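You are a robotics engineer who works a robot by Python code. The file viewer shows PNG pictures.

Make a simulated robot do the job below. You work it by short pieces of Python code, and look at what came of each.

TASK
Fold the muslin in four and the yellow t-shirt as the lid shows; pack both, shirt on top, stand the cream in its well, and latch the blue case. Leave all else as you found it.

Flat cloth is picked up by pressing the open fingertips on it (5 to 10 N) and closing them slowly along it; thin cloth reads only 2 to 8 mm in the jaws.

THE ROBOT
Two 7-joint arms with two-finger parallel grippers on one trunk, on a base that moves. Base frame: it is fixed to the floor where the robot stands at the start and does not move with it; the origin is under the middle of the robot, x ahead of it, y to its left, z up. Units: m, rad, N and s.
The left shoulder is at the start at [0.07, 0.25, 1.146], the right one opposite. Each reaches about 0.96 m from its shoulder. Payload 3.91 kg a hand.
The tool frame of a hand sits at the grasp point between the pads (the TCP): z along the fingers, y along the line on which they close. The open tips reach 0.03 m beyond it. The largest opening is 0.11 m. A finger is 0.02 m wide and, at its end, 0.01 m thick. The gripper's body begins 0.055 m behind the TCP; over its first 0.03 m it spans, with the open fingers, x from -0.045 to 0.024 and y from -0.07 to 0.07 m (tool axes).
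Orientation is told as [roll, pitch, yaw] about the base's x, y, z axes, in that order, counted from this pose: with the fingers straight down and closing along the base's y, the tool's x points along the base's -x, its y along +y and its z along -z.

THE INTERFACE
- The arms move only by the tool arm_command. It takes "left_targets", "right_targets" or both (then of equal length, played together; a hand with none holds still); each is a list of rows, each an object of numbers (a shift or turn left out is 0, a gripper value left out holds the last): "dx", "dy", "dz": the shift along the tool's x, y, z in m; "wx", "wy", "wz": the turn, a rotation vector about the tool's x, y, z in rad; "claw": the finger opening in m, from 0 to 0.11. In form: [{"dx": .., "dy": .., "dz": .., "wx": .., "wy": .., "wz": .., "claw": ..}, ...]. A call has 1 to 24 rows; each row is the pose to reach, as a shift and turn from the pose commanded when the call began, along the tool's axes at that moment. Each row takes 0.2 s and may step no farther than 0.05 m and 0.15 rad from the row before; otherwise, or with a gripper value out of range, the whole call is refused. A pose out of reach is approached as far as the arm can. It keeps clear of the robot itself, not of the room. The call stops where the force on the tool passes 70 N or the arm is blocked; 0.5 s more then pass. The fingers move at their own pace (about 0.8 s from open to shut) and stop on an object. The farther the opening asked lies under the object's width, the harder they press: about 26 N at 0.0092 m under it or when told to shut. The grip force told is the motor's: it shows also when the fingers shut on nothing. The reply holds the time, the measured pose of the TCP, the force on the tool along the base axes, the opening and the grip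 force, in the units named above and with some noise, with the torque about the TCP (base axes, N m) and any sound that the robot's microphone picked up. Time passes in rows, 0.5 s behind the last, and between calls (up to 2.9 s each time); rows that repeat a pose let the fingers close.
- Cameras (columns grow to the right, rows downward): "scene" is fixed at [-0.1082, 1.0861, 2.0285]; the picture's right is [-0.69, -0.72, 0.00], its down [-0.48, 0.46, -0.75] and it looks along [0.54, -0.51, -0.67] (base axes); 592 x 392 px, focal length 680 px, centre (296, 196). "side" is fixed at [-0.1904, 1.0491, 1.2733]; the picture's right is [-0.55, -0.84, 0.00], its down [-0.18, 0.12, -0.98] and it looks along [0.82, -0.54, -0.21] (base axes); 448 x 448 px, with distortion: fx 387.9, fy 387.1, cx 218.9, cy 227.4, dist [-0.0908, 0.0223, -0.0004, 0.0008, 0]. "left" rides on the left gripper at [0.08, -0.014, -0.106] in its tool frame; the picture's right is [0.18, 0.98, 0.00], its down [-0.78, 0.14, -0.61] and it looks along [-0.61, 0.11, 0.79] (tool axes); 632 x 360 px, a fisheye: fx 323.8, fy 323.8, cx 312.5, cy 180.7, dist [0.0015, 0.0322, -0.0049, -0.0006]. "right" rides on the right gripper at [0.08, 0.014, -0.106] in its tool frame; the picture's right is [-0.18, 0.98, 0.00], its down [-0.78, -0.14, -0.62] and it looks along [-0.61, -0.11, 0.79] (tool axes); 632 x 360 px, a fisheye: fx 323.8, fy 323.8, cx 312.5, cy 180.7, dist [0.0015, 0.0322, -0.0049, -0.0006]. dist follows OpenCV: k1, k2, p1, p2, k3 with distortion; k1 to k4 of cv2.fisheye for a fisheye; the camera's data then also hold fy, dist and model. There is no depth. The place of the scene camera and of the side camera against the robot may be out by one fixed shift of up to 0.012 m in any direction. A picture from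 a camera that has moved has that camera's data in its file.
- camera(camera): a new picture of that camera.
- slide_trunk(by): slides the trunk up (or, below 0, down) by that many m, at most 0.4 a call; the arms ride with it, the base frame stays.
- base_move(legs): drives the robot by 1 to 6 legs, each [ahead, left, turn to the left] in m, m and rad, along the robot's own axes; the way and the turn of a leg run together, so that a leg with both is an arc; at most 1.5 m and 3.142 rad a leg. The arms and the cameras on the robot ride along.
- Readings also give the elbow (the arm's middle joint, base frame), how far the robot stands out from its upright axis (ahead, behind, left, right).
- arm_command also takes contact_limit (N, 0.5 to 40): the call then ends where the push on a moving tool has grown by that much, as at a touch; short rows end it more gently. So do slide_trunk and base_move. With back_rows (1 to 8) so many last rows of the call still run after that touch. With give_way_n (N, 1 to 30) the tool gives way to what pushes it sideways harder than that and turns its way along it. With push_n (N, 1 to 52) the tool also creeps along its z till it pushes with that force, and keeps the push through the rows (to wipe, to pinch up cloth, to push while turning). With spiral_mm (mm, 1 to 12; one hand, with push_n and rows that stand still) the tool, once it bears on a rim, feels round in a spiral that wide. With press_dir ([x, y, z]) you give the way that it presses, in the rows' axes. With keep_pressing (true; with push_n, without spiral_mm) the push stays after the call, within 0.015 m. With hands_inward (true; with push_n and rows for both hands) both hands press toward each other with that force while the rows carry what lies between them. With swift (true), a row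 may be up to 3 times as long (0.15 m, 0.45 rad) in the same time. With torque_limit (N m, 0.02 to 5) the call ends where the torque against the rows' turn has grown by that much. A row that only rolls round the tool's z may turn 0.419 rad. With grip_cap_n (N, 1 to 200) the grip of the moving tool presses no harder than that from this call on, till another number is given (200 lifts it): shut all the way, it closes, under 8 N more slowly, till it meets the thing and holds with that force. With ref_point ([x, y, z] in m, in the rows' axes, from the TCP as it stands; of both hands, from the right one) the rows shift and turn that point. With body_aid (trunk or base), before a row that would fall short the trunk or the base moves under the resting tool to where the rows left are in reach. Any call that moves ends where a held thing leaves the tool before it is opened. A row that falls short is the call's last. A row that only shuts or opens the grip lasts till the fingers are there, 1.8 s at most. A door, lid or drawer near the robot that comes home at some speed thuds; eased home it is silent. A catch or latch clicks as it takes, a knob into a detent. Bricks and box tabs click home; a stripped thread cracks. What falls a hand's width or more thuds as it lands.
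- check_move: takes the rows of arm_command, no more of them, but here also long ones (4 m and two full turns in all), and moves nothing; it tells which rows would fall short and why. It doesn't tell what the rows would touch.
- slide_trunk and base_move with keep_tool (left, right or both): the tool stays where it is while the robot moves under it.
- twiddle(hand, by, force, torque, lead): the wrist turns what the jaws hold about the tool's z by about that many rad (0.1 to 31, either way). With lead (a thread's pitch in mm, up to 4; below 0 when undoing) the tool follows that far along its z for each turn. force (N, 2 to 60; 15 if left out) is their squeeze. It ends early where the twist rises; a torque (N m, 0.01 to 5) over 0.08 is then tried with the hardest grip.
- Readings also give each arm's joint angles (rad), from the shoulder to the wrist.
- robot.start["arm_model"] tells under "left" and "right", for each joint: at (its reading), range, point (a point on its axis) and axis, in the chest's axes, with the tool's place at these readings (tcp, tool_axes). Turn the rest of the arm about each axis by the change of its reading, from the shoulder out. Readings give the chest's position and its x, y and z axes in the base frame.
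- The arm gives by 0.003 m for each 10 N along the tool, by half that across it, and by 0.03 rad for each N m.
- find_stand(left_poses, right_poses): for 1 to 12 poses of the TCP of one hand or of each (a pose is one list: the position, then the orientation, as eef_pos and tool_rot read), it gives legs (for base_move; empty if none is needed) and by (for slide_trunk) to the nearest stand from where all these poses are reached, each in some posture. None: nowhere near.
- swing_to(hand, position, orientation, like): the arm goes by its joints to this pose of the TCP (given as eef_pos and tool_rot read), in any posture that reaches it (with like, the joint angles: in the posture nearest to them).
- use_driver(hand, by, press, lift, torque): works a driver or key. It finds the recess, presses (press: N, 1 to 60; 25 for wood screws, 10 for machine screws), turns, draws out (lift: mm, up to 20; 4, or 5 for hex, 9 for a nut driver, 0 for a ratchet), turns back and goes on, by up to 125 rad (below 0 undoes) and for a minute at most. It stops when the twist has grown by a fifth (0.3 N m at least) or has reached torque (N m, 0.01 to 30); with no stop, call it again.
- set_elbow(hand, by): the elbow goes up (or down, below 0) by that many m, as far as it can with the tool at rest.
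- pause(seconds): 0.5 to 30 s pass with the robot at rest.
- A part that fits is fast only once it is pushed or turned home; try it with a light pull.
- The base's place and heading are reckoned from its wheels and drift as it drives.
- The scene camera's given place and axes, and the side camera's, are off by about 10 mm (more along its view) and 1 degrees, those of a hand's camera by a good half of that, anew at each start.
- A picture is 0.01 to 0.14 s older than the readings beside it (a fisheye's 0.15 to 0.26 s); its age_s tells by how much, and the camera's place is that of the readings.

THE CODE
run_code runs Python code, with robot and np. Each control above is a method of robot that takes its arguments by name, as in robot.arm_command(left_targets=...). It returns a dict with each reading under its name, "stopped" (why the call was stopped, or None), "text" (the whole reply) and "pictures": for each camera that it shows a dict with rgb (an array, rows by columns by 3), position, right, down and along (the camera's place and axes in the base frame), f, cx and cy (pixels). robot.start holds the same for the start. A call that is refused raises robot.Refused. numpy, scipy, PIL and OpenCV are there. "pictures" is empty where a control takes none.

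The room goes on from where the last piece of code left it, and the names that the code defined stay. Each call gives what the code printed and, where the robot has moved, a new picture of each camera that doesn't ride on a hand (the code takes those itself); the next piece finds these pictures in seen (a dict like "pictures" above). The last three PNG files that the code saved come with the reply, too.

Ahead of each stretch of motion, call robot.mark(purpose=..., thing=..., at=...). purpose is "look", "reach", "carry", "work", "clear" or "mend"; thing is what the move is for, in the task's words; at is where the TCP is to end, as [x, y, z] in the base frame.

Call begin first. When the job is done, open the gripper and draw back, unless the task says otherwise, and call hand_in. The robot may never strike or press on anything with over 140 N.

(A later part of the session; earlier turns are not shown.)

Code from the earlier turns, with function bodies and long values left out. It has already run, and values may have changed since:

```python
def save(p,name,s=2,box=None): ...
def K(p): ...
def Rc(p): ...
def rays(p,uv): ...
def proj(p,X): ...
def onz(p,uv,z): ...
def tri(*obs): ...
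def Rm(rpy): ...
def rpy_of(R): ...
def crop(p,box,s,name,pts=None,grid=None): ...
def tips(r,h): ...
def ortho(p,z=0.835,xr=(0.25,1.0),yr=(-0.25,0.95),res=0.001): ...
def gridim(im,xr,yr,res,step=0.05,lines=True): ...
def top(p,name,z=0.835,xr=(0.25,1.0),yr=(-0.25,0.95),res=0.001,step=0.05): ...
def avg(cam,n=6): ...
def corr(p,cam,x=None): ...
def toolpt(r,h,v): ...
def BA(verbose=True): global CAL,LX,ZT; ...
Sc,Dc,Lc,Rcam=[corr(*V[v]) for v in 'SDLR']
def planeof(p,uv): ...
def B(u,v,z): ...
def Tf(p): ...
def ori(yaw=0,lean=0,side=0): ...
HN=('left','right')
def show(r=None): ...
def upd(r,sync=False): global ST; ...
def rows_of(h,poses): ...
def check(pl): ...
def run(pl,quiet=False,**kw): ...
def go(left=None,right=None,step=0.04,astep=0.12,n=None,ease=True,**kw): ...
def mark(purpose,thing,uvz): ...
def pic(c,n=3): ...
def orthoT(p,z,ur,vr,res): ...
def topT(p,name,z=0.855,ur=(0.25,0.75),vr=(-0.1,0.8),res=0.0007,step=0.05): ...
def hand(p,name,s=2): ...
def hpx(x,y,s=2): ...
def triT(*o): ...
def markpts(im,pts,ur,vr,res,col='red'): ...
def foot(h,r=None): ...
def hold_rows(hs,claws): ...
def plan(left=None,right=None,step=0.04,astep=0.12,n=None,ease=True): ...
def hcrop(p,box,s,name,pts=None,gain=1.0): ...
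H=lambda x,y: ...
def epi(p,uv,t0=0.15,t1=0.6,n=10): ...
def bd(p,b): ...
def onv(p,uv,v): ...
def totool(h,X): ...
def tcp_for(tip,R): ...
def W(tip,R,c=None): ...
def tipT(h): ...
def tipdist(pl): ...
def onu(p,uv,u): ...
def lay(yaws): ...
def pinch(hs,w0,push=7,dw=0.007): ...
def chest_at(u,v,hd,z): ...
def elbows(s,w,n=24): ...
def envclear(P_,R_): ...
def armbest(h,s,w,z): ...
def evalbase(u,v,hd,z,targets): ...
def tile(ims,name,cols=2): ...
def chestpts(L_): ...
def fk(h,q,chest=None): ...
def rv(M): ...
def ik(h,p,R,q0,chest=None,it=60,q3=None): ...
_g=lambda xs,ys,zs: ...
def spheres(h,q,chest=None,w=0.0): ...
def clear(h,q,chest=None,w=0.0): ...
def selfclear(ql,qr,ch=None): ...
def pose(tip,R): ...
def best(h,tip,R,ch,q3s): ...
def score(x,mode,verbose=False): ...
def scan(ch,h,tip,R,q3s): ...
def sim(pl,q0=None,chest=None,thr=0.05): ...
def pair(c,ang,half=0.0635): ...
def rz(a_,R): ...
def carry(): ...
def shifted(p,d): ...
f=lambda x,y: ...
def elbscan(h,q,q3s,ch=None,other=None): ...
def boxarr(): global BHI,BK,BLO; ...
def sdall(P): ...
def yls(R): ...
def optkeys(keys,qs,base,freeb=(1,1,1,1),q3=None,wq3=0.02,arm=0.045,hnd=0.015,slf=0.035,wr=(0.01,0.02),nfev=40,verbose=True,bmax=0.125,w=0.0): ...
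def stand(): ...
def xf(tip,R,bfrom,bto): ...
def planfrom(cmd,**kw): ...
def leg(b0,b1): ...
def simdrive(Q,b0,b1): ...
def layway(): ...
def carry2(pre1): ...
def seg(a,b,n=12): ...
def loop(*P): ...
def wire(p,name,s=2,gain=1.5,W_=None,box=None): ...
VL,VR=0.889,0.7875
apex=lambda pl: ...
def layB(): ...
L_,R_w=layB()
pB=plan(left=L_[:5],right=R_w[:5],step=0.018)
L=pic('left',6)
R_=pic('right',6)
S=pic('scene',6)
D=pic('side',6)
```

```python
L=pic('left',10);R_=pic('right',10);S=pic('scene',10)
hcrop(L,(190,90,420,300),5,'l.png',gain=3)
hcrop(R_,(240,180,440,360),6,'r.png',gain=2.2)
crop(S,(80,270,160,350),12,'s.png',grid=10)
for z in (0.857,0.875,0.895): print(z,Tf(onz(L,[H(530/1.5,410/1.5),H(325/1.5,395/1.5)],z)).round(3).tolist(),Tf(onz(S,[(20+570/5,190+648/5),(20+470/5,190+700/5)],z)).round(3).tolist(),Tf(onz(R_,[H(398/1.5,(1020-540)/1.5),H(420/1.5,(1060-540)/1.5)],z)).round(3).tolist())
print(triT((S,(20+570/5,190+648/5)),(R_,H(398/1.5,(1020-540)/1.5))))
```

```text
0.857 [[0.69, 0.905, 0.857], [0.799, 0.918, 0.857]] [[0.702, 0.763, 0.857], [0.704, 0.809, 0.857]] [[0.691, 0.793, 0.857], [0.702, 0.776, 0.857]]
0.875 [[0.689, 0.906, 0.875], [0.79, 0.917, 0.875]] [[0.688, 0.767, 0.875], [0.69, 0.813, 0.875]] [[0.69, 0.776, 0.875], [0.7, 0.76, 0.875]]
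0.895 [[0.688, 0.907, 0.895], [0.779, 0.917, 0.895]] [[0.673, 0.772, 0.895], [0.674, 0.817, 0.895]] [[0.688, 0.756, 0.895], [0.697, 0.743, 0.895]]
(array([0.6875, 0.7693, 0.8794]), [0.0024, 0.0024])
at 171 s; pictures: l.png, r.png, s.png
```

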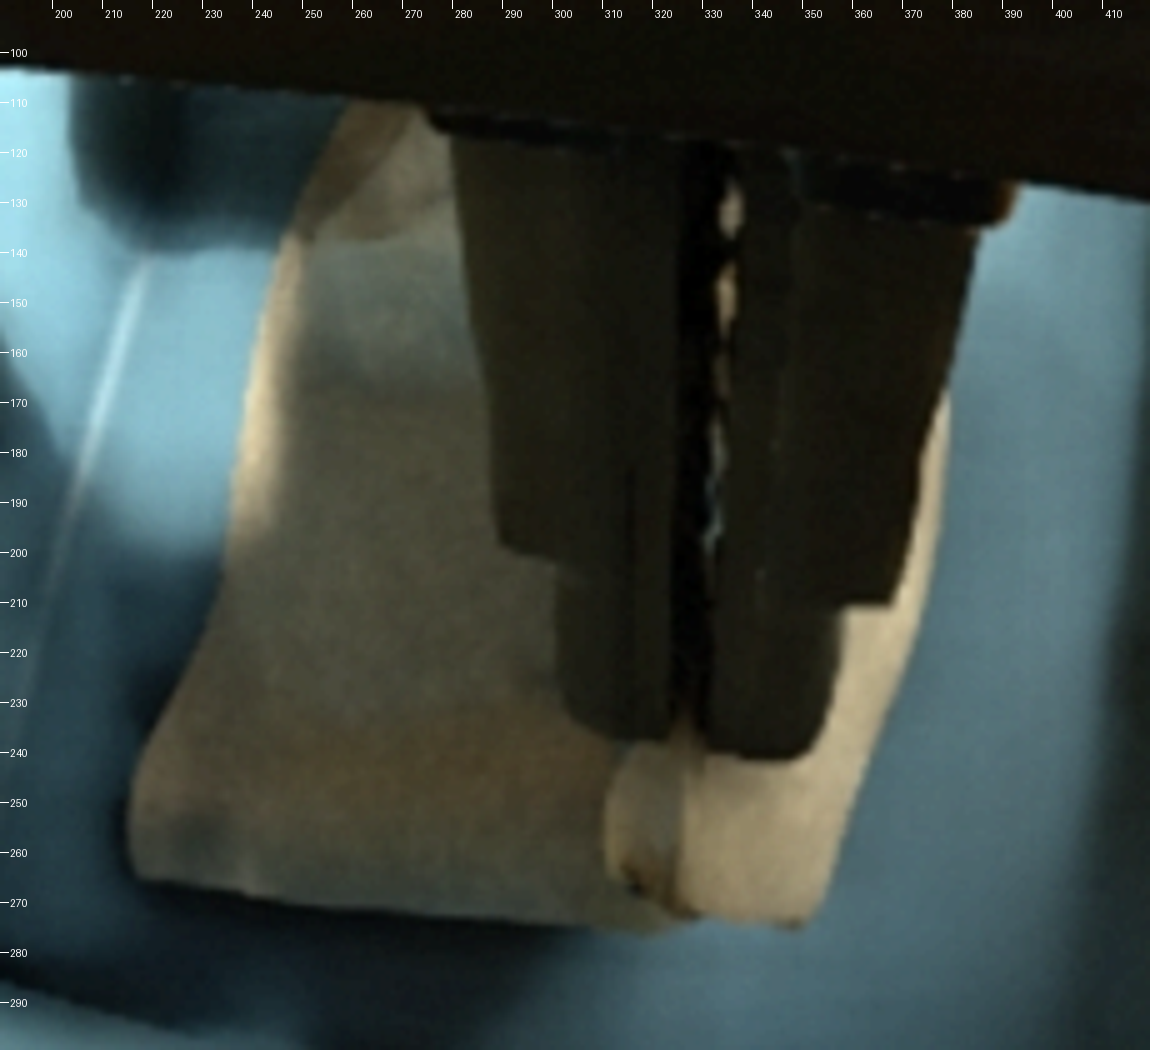

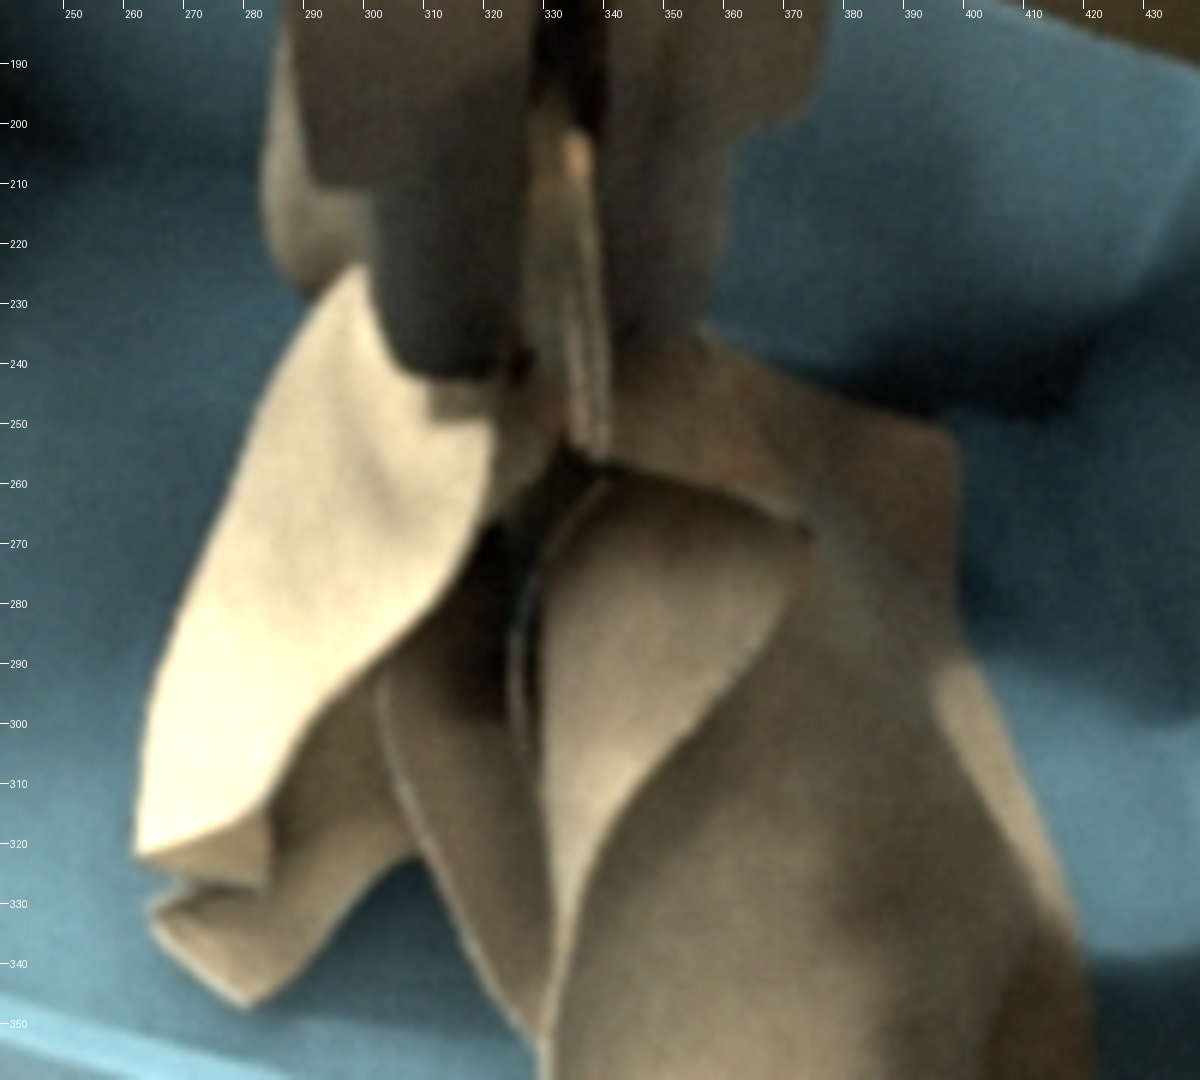

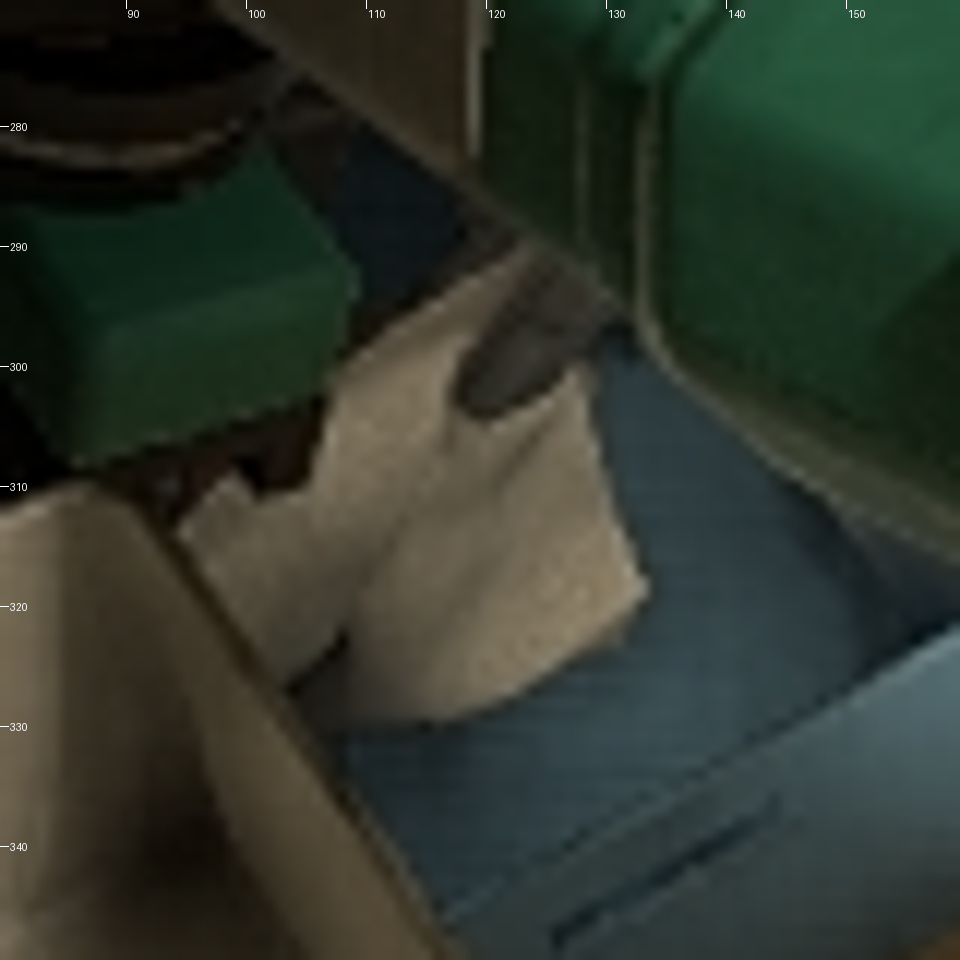

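```python
def layC():
    L_=[W((0.826,VL,0.999),ori(-90,36,15),0),W((0.792,VL,0.991),ori(-90,30,16),0),W((0.757,0.888,0.965),ori(-90,22,17),0),W((0.722,0.887,0.932),ori(-89,12,19),0),W((0.692,0.886,0.898),ori(-88,4,20),0),W((0.668,0.886,0.874),ori(-87,2,20),0)]
    R_w=[W((0.826,VR,0.988),ori(-248,37,28),0),W((0.805,VR,0.971),ori(-249,33,29),0),W((0.775,0.788,0.945),ori(-250,26,30),0),W((0.742,0.789,0.919),ori(-252,18,31),0),W((0.712,0.790,0.898),ori(-254,10,32),0),W((0.69,0.791,0.886),ori(-255,6,32),0)]
    return L_,R_w
pU=plan(left=[W((0.735,0.888,0.987),ori(-90,17,18),0),W((0.785,VL,1.012),ori(-90,28,16),0),W((0.826,VL,1.014),ori(-90,36,15),0)],right=[W((0.74,0.787,0.972),ori(-251,21,31),0),W((0.787,VR,0.996),ori(-249,30,29),0),W((0.826,VR,0.998),ori(-248,37,28),0)],step=0.022)
print(apex(pU));QU=sim(pU,thr=0.03)
L_,R_w=layC()
pB=planfrom({h:pU[h][-1] for h in HN},left=L_,right=R_w,step=0.016);print(len(pB['left']));print(apex(pB))
QB=sim(pB,QU,thr=0.03)
mark('mend','muslin',(0.81,0.83,1.03))
r=run(pU)
L=pic('left',6);R_=pic('right',6);S=pic('scene',6)
tile([wire(L,None,1.5,1.8),wire(R_,None,1.5,1.8)],'h.png',1)
wire(S,'s.png',8,1.6,box=(40,220,170,340))
```

```text
[0.117 0.117 0.117 0.117 0.116 0.116 0.116]
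left elbow [0.35 0.75 1.26] q [ 1.52  0.16 -1.91  0.53  1.65 -0.7  -1.66] err 0.0 lim {} {'lid1': (0.022, 'finger'), 'lid2': (0.029, 'body'), 'lid3': (0.027, 'body')}
right elbow [0.56 0.35 1.19] q [ 1.33 -0.18 -1.4   0.53 -2.45  0.84  2.68] err 0.0 lim {} {'lid1': (0.019, 'finger'), 'lid2': (0.02, 'body'), 'lid3': (0.027, 'body')}
  self (0.024, 'body', 'body')
15
[0.116 0.116 0.116 0.116 0.116 0.116 0.115 0.115 0.114 0.114 0.114 0.115
 0.115 0.116 0.117]
left elbow [0.33 0.77 1.24] q [ 1.48  0.22 -2.14  0.75  1.57 -1.08 -1.42] err 0.0002 lim {} {'bin': (0.02, 'body'), 'cfront': (0.021, 'body'), 'lid1': (0.021, 'finger'), 'lid2': (0.019, 'body'), 'lid3': (0.028, 'body')}
right elbow [0.55 0.33 1.12] q [ 1.13 -0.15 -1.21  0.66 -2.1   0.9   2.58] err 0.0002 lim {} {'cfront': (0.007, 'body'), 'cright': (0.017, 'cam'), 'div': (0.028, 'body'), 'lid1': (0.019, 'finger'), 'lid2': (0.017, 'body'), 'lid3': (0.027, 'body')}
  self (0.017, 'body', 'body')
  | left joints allow a turn about the tool's z of: [1.222, -4.712] / right joints allow a turn about the tool's z of: [0.349, -2.443]
t 173.5 stopped None
  left uvz [0.8096 0.8809 1.0368] rpyT [ 36.7  14.  -85.1] w 0.0018 g 25.4 F [-1.1, -0.2, 0.2] elb [0.34  0.751 1.263] q [1.54, 0.18, -1.92, 0.57, 1.62, -0.7, -1.61]
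  right uvz [0.8085 0.7738 1.0176] rpyT [-45.2 -11.2 116.6] w 0.0032 g 17.9 F [-0.1, 0.0, 0.0] elb [0.569 0.34  1.191] q [1.33, -0.15, -1.4, 0.59, -2.46, 0.87, 2.7]
at 174 s; pictures: scene, side, h.png, s.png
```

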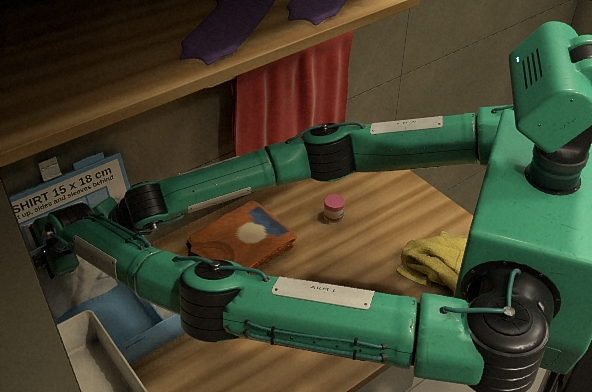

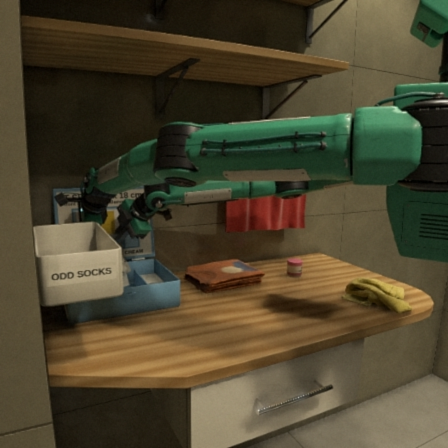

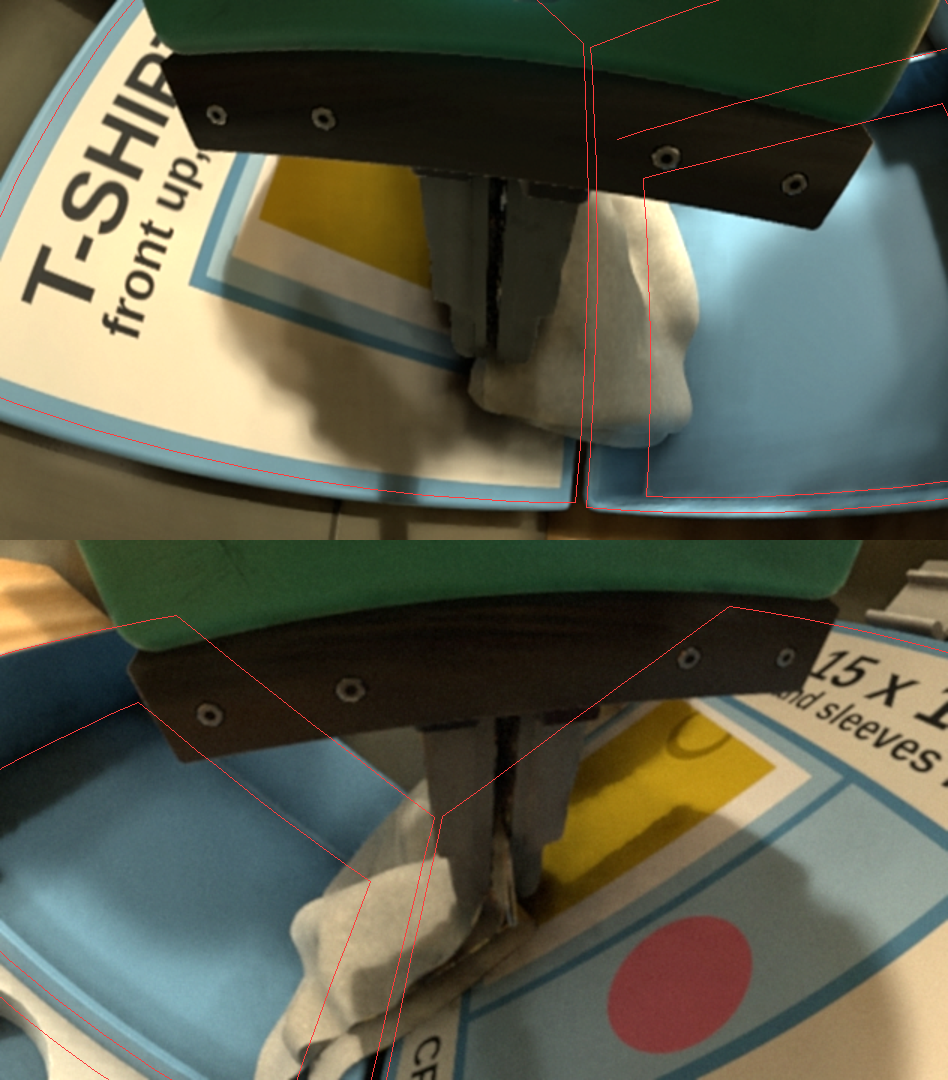

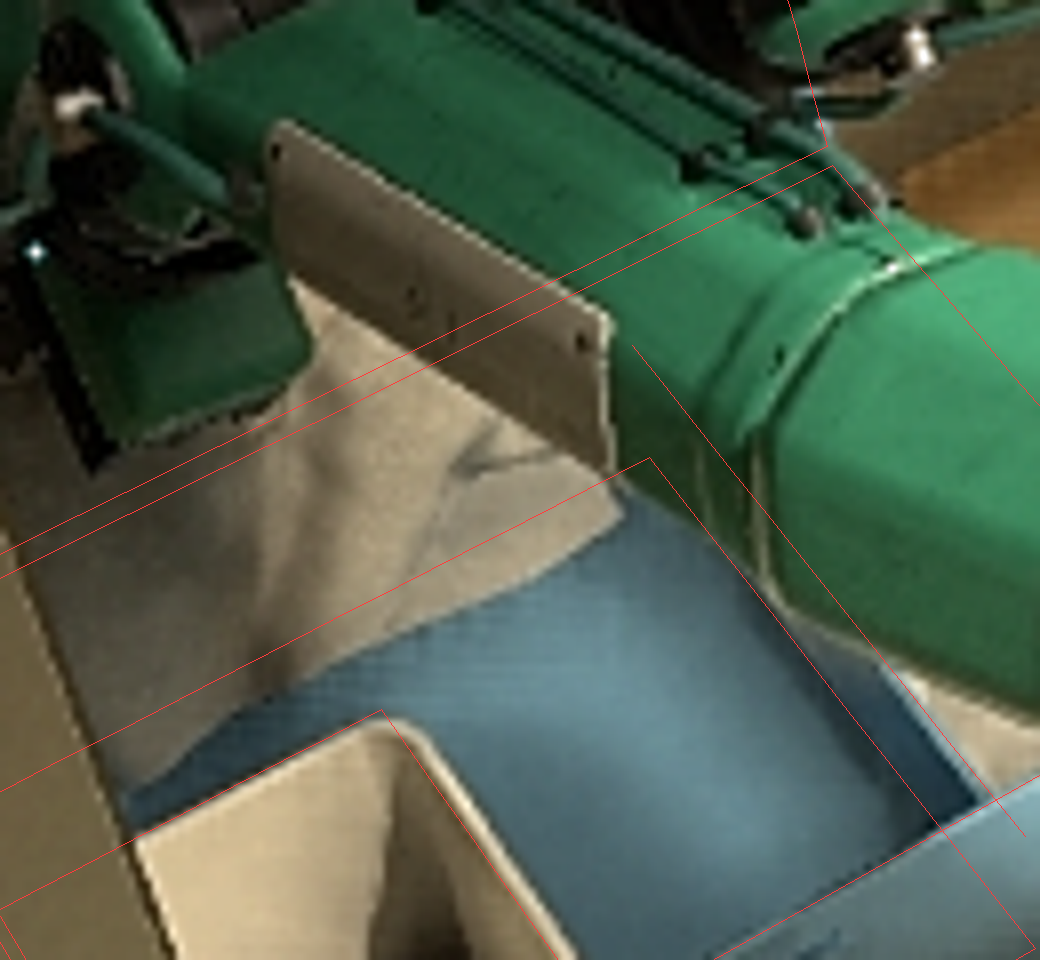

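```python
print(Tf(onz(S,[(40+622/8,220+515/8),(40+125/8,220+800/8)],0.865)),Tf(onz(L,[H(690/1.5,415/1.5)],0.868)))
def layC():
    L_=[W((0.822,VL,0.999),ori(-90,35,15),0),W((0.792,VL,0.989),ori(-90,30,16),0),W((0.757,0.888,0.962),ori(-90,22,17),0),W((0.722,0.887,0.93),ori(-89,12,19),0),W((0.69,0.886,0.898),ori(-88,4,20),0),W((0.666,0.886,0.874),ori(-87,2,20),0)]
    R_w=[W((0.822,VR,0.986),ori(-248,36,28),0),W((0.798,VR,0.973),ori(-249,32,29),0),W((0.768,0.788,0.946),ori(-250,25,30),0),W((0.737,0.789,0.919),ori(-252,17,31),0),W((0.708,0.790,0.899),ori(-254,9,32),0),W((0.686,0.791,0.888),ori(-255,6,32),0)]
    return L_,R_w
L_,R_w=layC()
mark('carry','muslin',(0.67,0.825,0.91))
r=go(left=L_[:4],right=R_w[:4],step=0.016)
L=pic('left',8);R_=pic('right',8);S=pic('scene',8)
tile([hcrop(L,(160,80,440,320),3.5,None,gain=2.6),hcrop(R_,(220,150,460,360),4,None,gain=2.0)],'h.png',2)
crop(S,(70,260,160,350),11,'s.png',grid=10)
```

```text
[[0.8056 0.7465 0.865 ]
 [0.7972 0.8963 0.865 ]] [[0.8028 0.8957 0.868 ]]
  | left joints allow a turn about the tool's z of: [1.396, -4.363] / right joints allow a turn about the tool's z of: [0.349, -2.618]
t 176.4 stopped None
  left uvz [0.7161 0.8771 0.9573] rpyT [ 12.9  18.7 -86.9] w 0.0018 g 26.1 F [-0.3, -0.1, 0.7] elb [0.326 0.768 1.261] q [1.55, 0.23, -2.08, 0.76, 1.57, -1.0, -1.45]
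  right uvz [0.7291 0.774  0.9437] rpyT [-27.4 -23.6 113.7] w 0.0032 g 18.9 F [-0.2, -0.2, -0.3] elb [0.567 0.319 1.14 ] q [1.19, -0.11, -1.28, 0.72, -2.26, 0.9, 2.67]
at 176 s; pictures: scene, side, h.png, s.png
```

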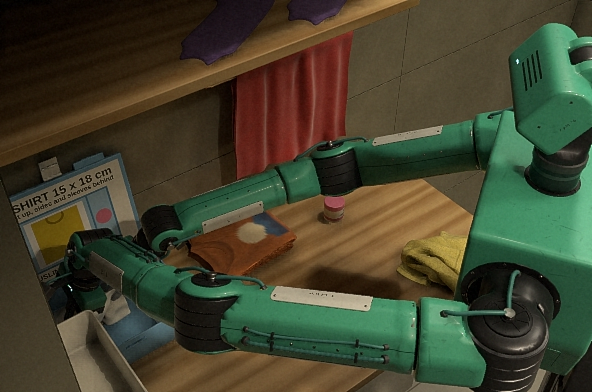

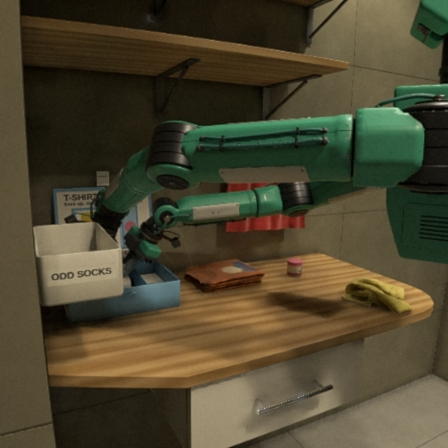

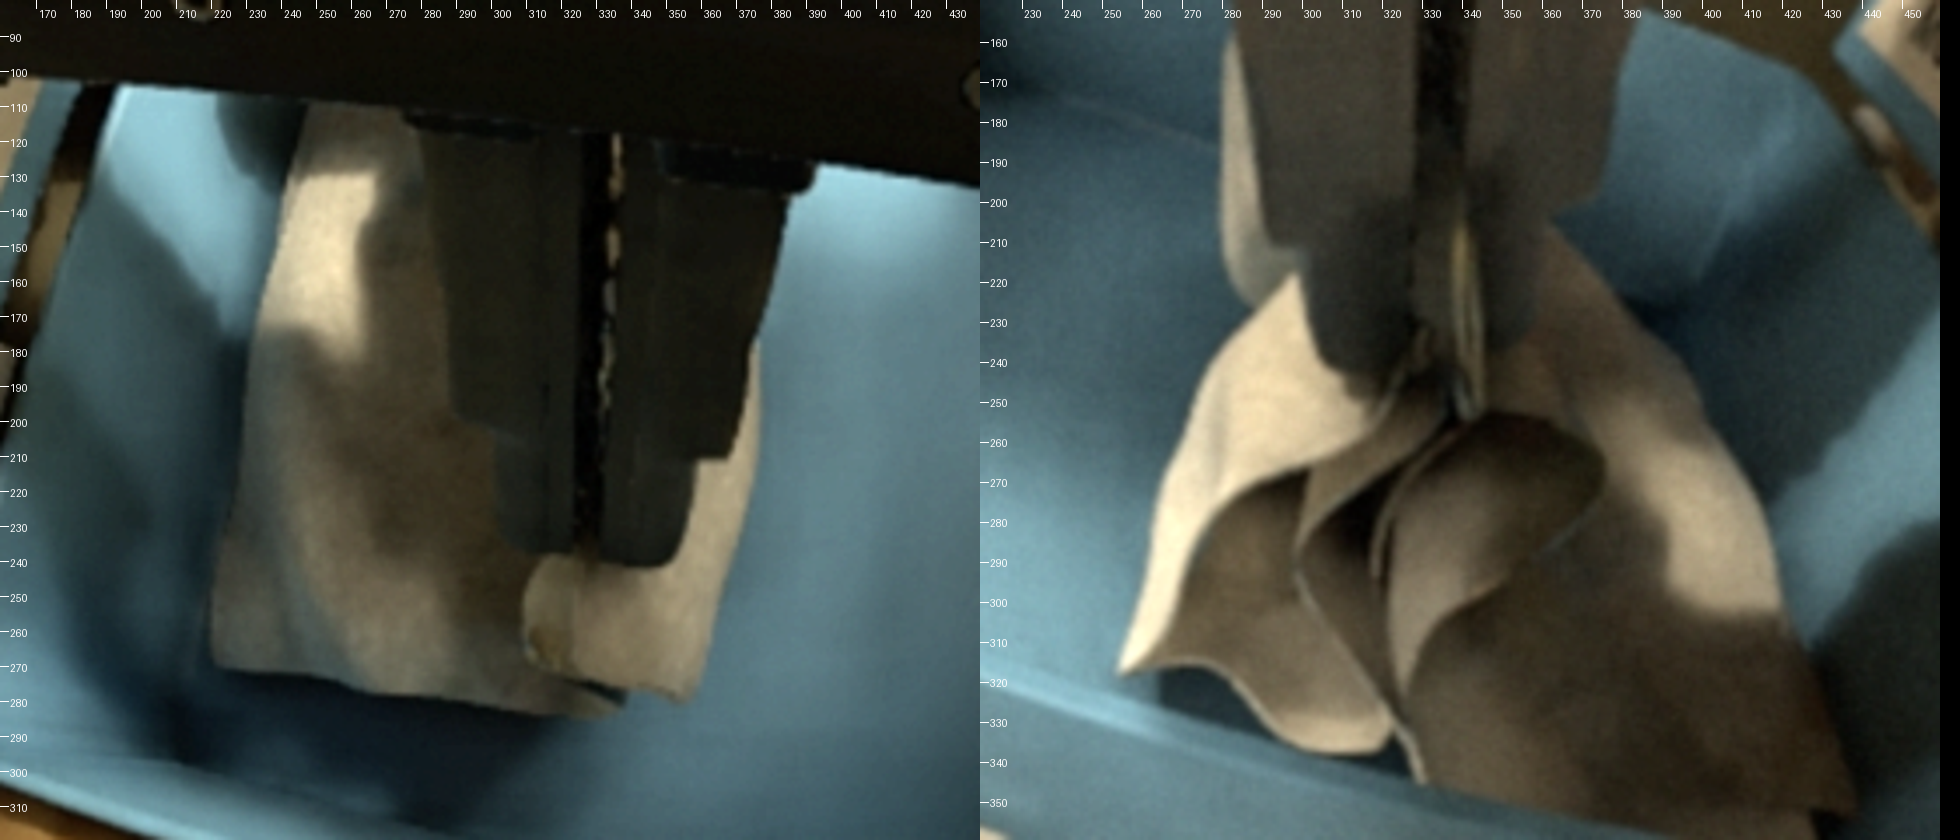

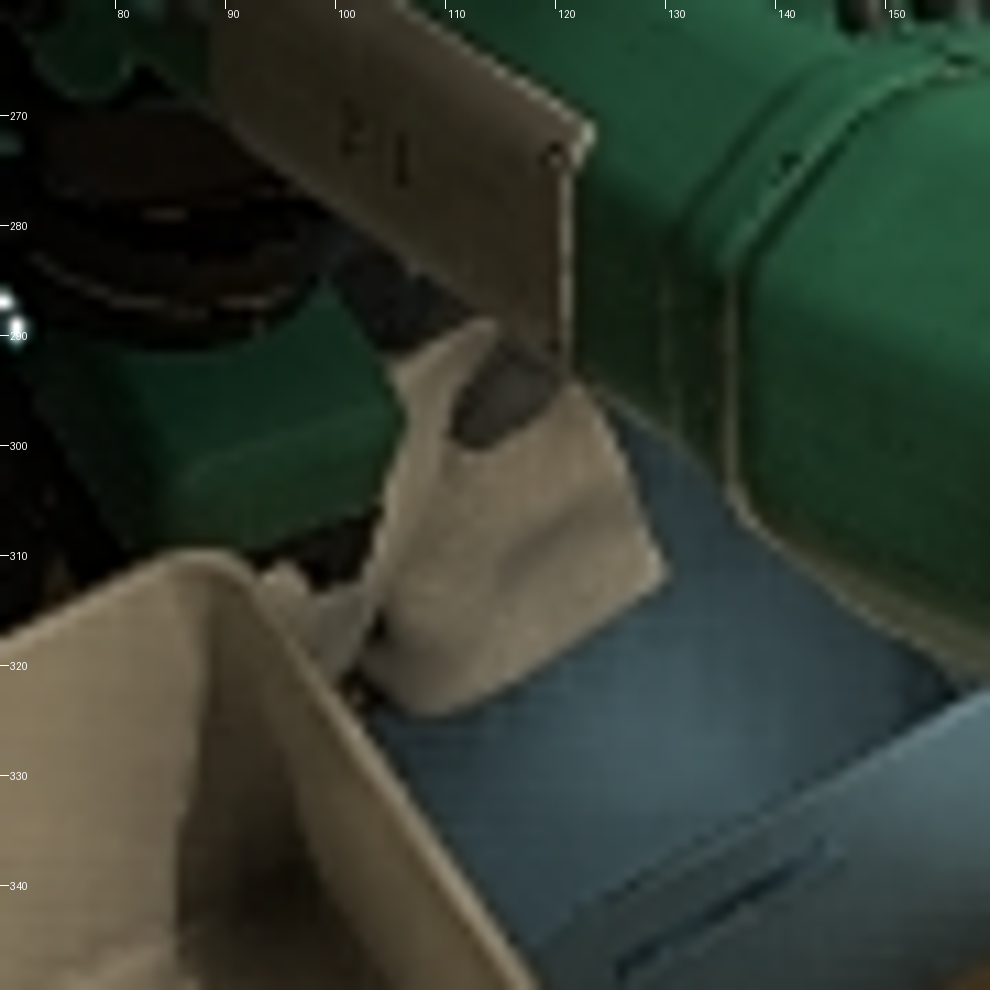

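```python
L_=[W((0.688,0.886,0.903),ori(-88,4,20),0),W((0.664,0.886,0.883),ori(-87,2,20),0),W((0.655,0.886,0.873),ori(-87,2,20),0)]
R_w=[W((0.703,0.790,0.903),ori(-254,9,32),0),W((0.68,0.791,0.892),ori(-255,6,32),0),W((0.671,0.791,0.888),ori(-255,5,32),0)]
pB=plan(left=L_,right=R_w,step=0.016);print(apex(pB));QB=sim(pB,thr=0.03)
mark('carry','muslin',(0.66,0.825,0.91))
r=run(pB,contact_limit=8)
for h in HN: print(h,tipT(h))
L=pic('left',8);R_=pic('right',8);S=pic('scene',8);D=pic('side',6)
tile([wire(L,None,1.5,2.2),wire(R_,None,1.5,2.0)],'h.png',1)
crop(S,(70,260,180,370),9,'s.png',grid=10)
wire(D,'d.png',6,1.6,box=(40,190,210,330))
```

```text
[0.114 0.114 0.114 0.115 0.116 0.117]
left elbow [0.32 0.78 1.24] q [ 1.51  0.26 -2.15  0.84  1.55 -1.08 -1.37] err 0.0002 lim {} {'bin': (0.015, 'body'), 'cfront': (0.018, 'body')}
right elbow [0.56 0.32 1.11] q [ 1.12 -0.13 -1.22  0.74 -2.12  0.93  2.64] err 0.0002 lim {} {'cfront': (0.009, 'body'), 'cright': (0.019, 'cam')}
  self (0.014, 'body', 'body')
  | left joints allow a turn about the tool's z of: [1.571, -4.363] / right joints allow a turn about the tool's z of: [0.349, -2.618]
t 180.3 stopped None
  left uvz [0.6541 0.8743 0.9008] rpyT [  3.5  19.9 -86.4] w 0.0018 g 25.9 F [0.2, -1.8, 2.8] elb [0.311 0.782 1.249] q [1.52, 0.28, -2.15, 0.88, 1.53, -1.07, -1.34]
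  right uvz [0.6685 0.7757 0.9122] rpyT [-14.6 -29.3 108.8] w 0.0032 g 18.1 F [-0.3, 2.1, -1.8] elb [0.557 0.314 1.113] q [1.11, -0.12, -1.22, 0.77, -2.14, 0.93, 2.66]
left [0.6553 0.8846 0.8726]
right [0.6711 0.7916 0.8869]
at 180 s; pictures: scene, side, h.png, s.png, d.png
```

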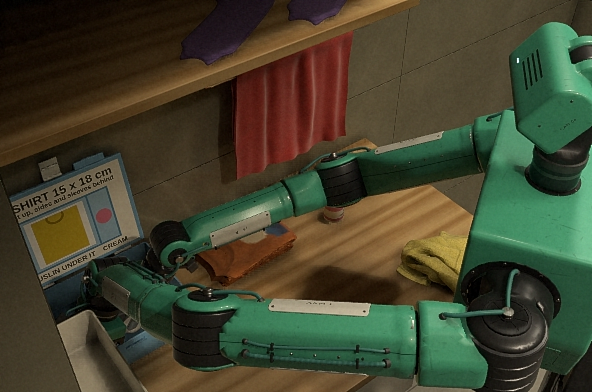

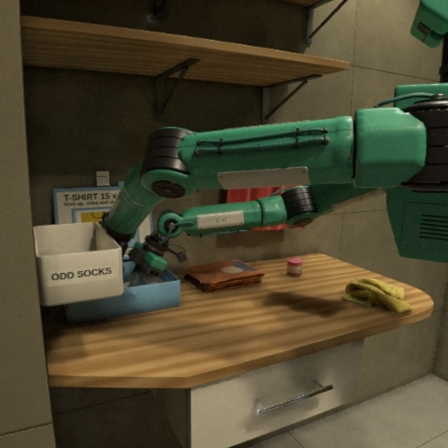

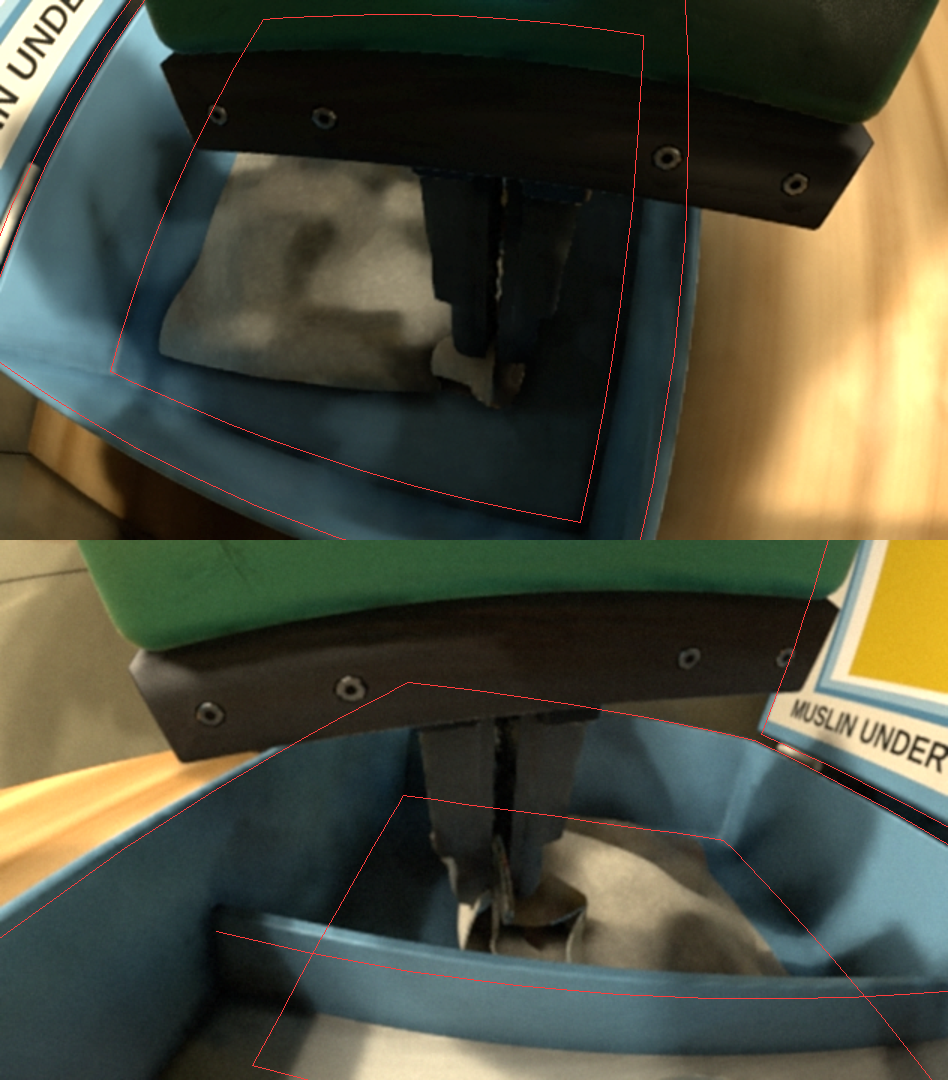

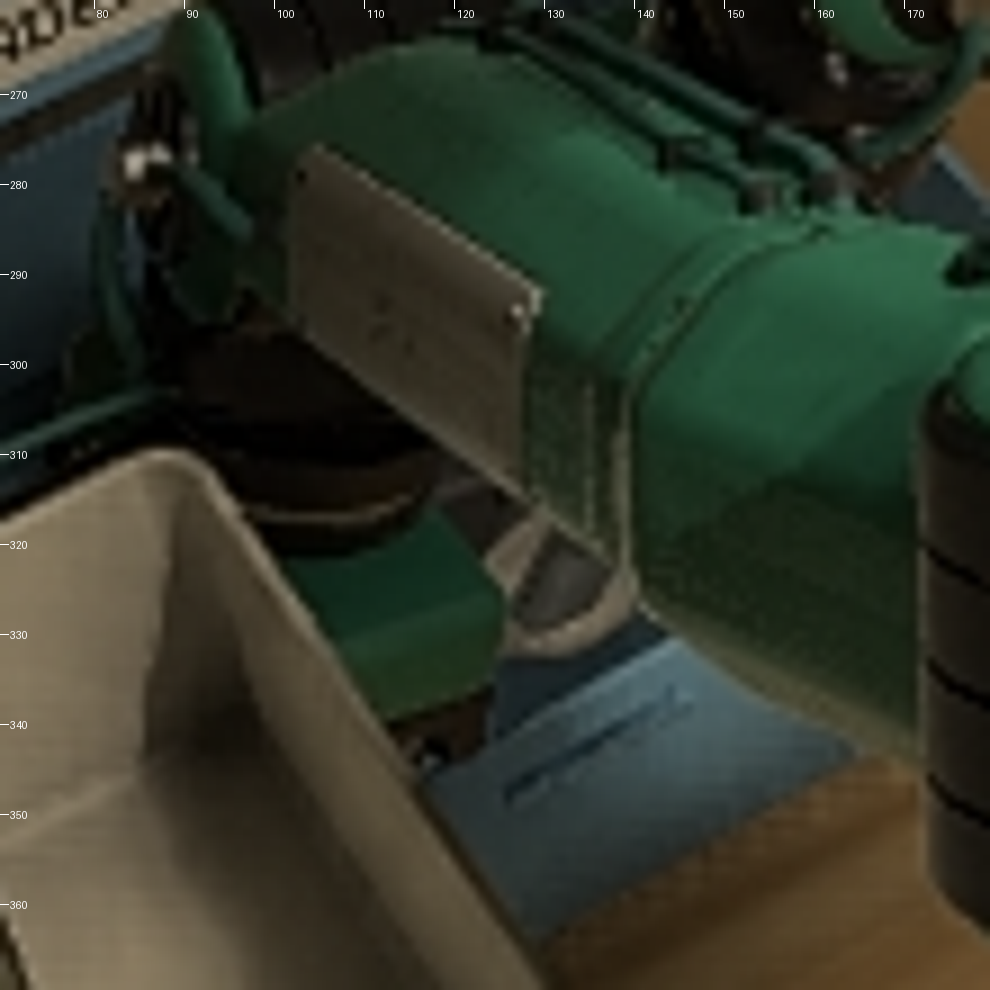

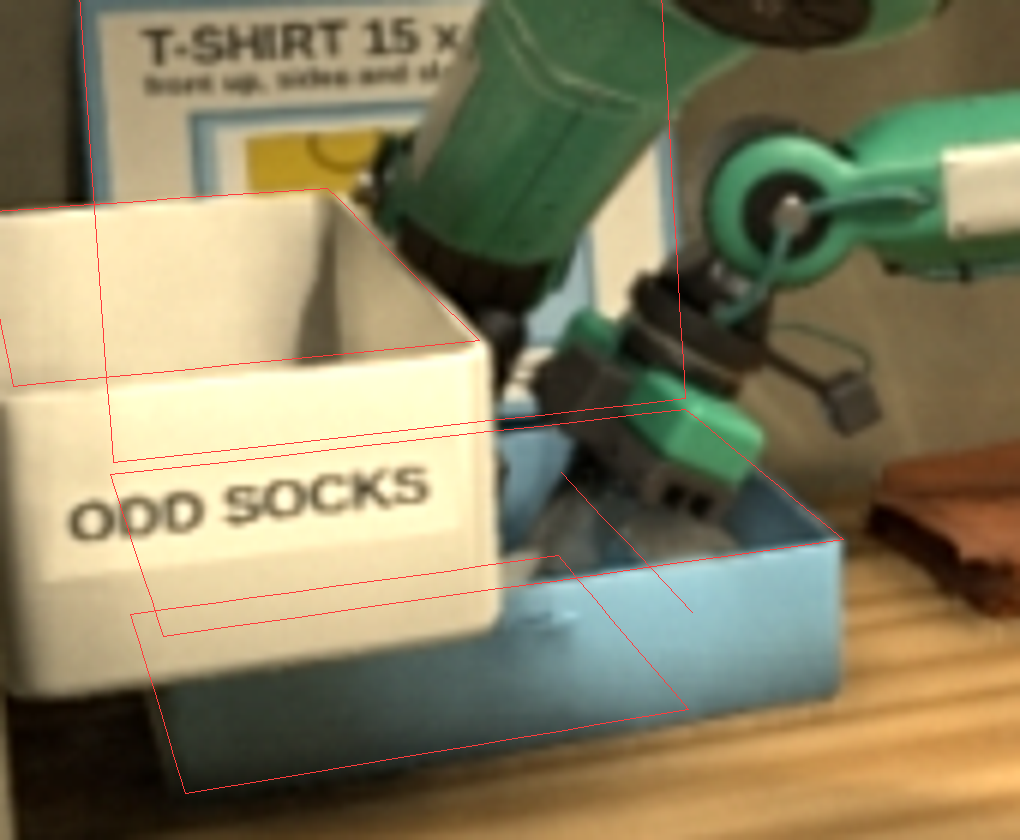

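```python
L_=[W((0.653,0.885,0.874),ori(-87,2,20),0.006),W((0.651,0.885,0.876),ori(-87,2,20),0.012),W((0.649,0.884,0.889),ori(-87,2,20),0.014),W((0.652,0.882,0.91),ori(-87,2,20),0.014),W((0.675,0.875,0.96),ori(-87,4,19),0.014),W((0.69,0.865,1.02),ori(-87,8,18),0.014)]
R_w=[W((0.668,0.791,0.889),ori(-255,5,32),0.008),W((0.663,0.791,0.891),ori(-255,5,32),0.016),W((0.652,0.789,0.903),ori(-255,5,32),0.016),W((0.648,0.784,0.925),ori(-255,6,32),0.016),W((0.66,0.765,0.965),ori(-253,8,30),0.016),W((0.675,0.745,1.02),ori(-250,10,28),0.016)]
pB=plan(left=L_,right=R_w,step=0.02)
# keep the first stretch slow so that the fingers open before the hands rise
pO=plan(left=L_[:3],right=R_w[:3],n=6,ease=False)
pW=planfrom({h:pO[h][-1] for h in HN},left=L_[3:],right=R_w[3:],step=0.022)
pB={h:pO[h]+pW[h] for h in HN}
print([round(e[2],3) for e in pB['right']],len(pB['left']))
QB=sim(pB,thr=0.03)
mark('clear','muslin',(0.68,0.80,1.05))
r=run(pB)
L=pic('left',8);R_=pic('right',8);S=pic('scene',8);D=pic('side',6)
tile([wire(L,None,1.5,2.0),wire(R_,None,1.5,2.0)],'h.png',1)
ur=(0.59,0.86);vr=(0.69,0.96);res=0.0005
def bright(p,g): q=dict(p);q['rgb']=np.clip(p['rgb'].astype(float)*g,0,255).astype(np.uint8);return q
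tile([topT(bright(p,1.8),None,0.862,ur,vr,res,0.02) for p in (L,R_,S)],'top.png',3)
```

```text
[np.float64(0.005), np.float64(0.011), np.float64(0.016), np.float64(0.016), np.float64(0.016), np.float64(0.016), np.float64(0.016), np.float64(0.016), np.float64(0.016), np.float64(0.016), np.float64(0.016), np.float64(0.016), np.float64(0.016), np.float64(0.016)] 14
left elbow [0.3  0.79 1.33] q [ 1.71  0.31 -2.07  0.98  1.6  -1.17 -1.36] err 0.0002 lim {} {'bin': (0.008, 'body'), 'cfront': (0.008, 'finger')}
right elbow [0.61 0.28 1.17] q [ 1.26  0.04 -1.23  1.13 -2.16  1.23  2.79] err 0.0002 lim {} {'cfront': (0.008, 'finger'), 'cright': (0.019, 'cam')}
  self (0.013, 'body', 'body')
  | left joints allow a turn about the tool's z of: [1.571, -4.363] / right joints allow a turn about the tool's z of: [0.524, -2.443]
t 183.6 stopped None
  left uvz [0.6867 0.8556 1.0474] rpyT [  9.2  17.5 -85.4] w 0.0128 g 0.1 F [-0.3, 0.3, 0.2] elb [0.299 0.792 1.33 ] q [1.72, 0.32, -2.07, 1.0, 1.6, -1.18, -1.35]
  right uvz [0.6705 0.7301 1.0457] rpyT [-19.8 -22.4 113.7] w 0.0162 g 0.1 F [-0.4, 0.0, 0.3] elb [0.614 0.27  1.169] q [1.27, 0.05, -1.25, 1.16, -2.15, 1.23, 2.81]
at 184 s; pictures: scene, side, h.png, top.png
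```

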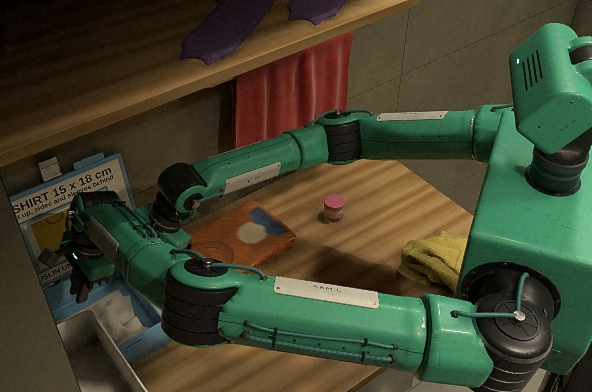

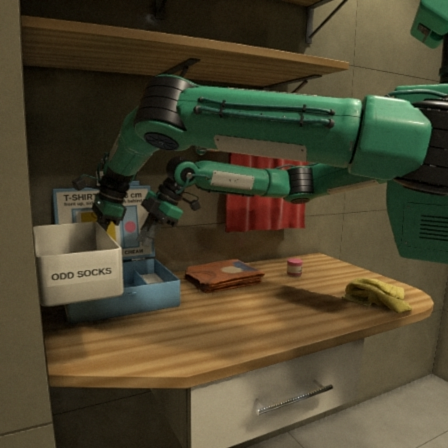

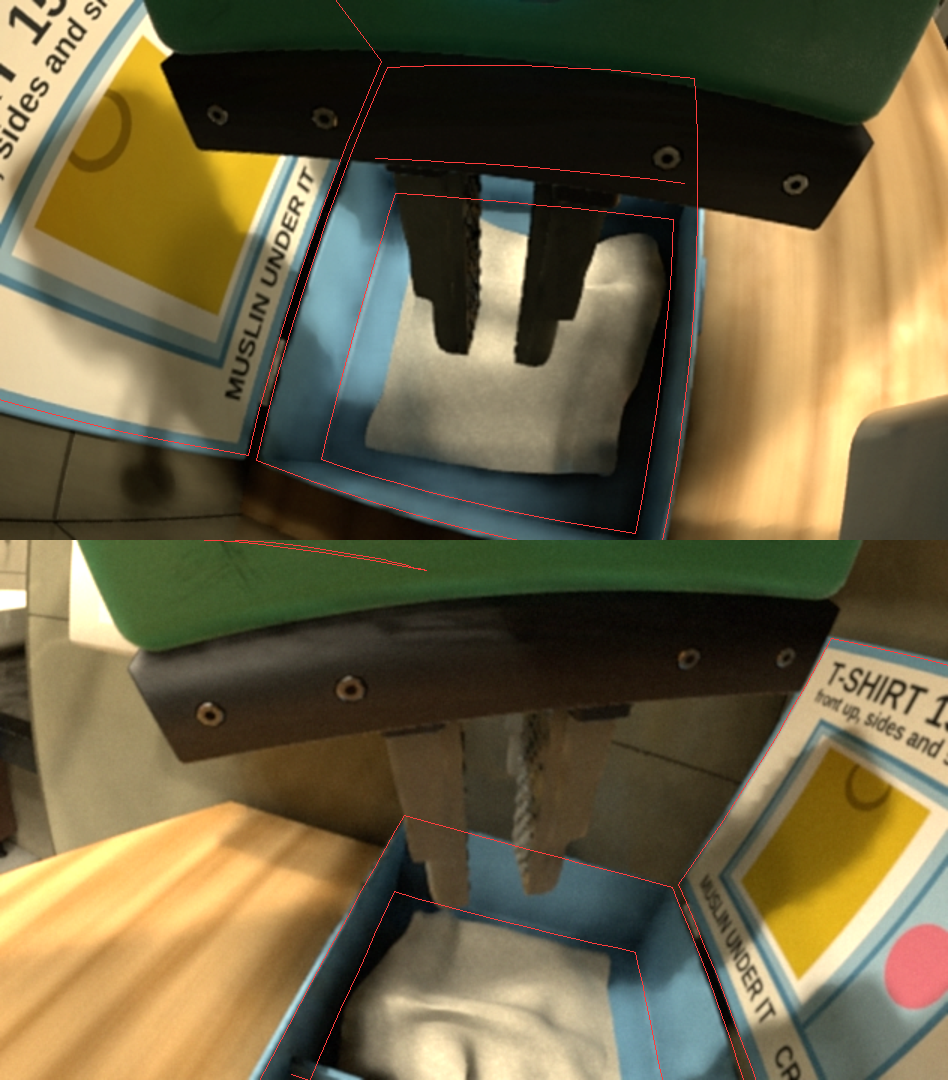

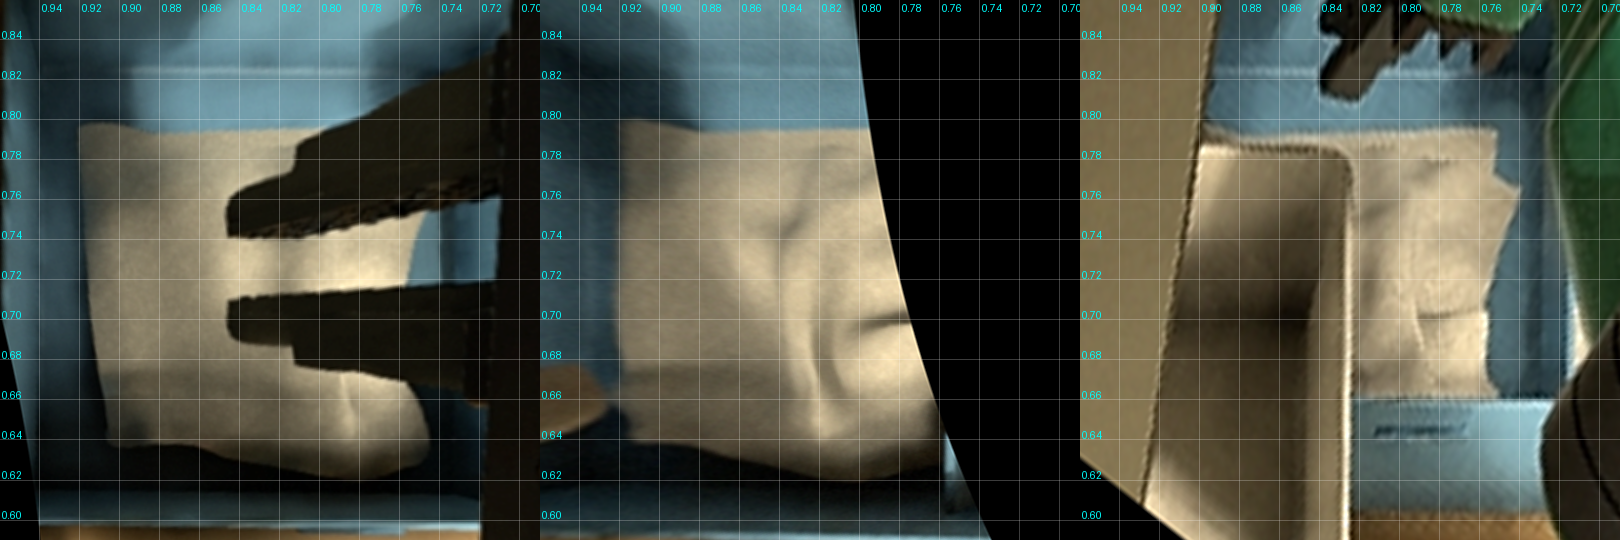

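```python
PM_L,PM_R,PM_S=L,R_,S
crop(Sc,(385,215,490,310),11,'s.png',grid=10)
D=pic('side',12)
crop(D,(330,262,425,322),12,'d.png',grid=10)
topT(Sc,'top.png',0.87,(0.26,0.58),(-0.06,0.28),0.00035,0.02)
```

```text
at 184 s; pictures: s.png, d.png, top.png
```

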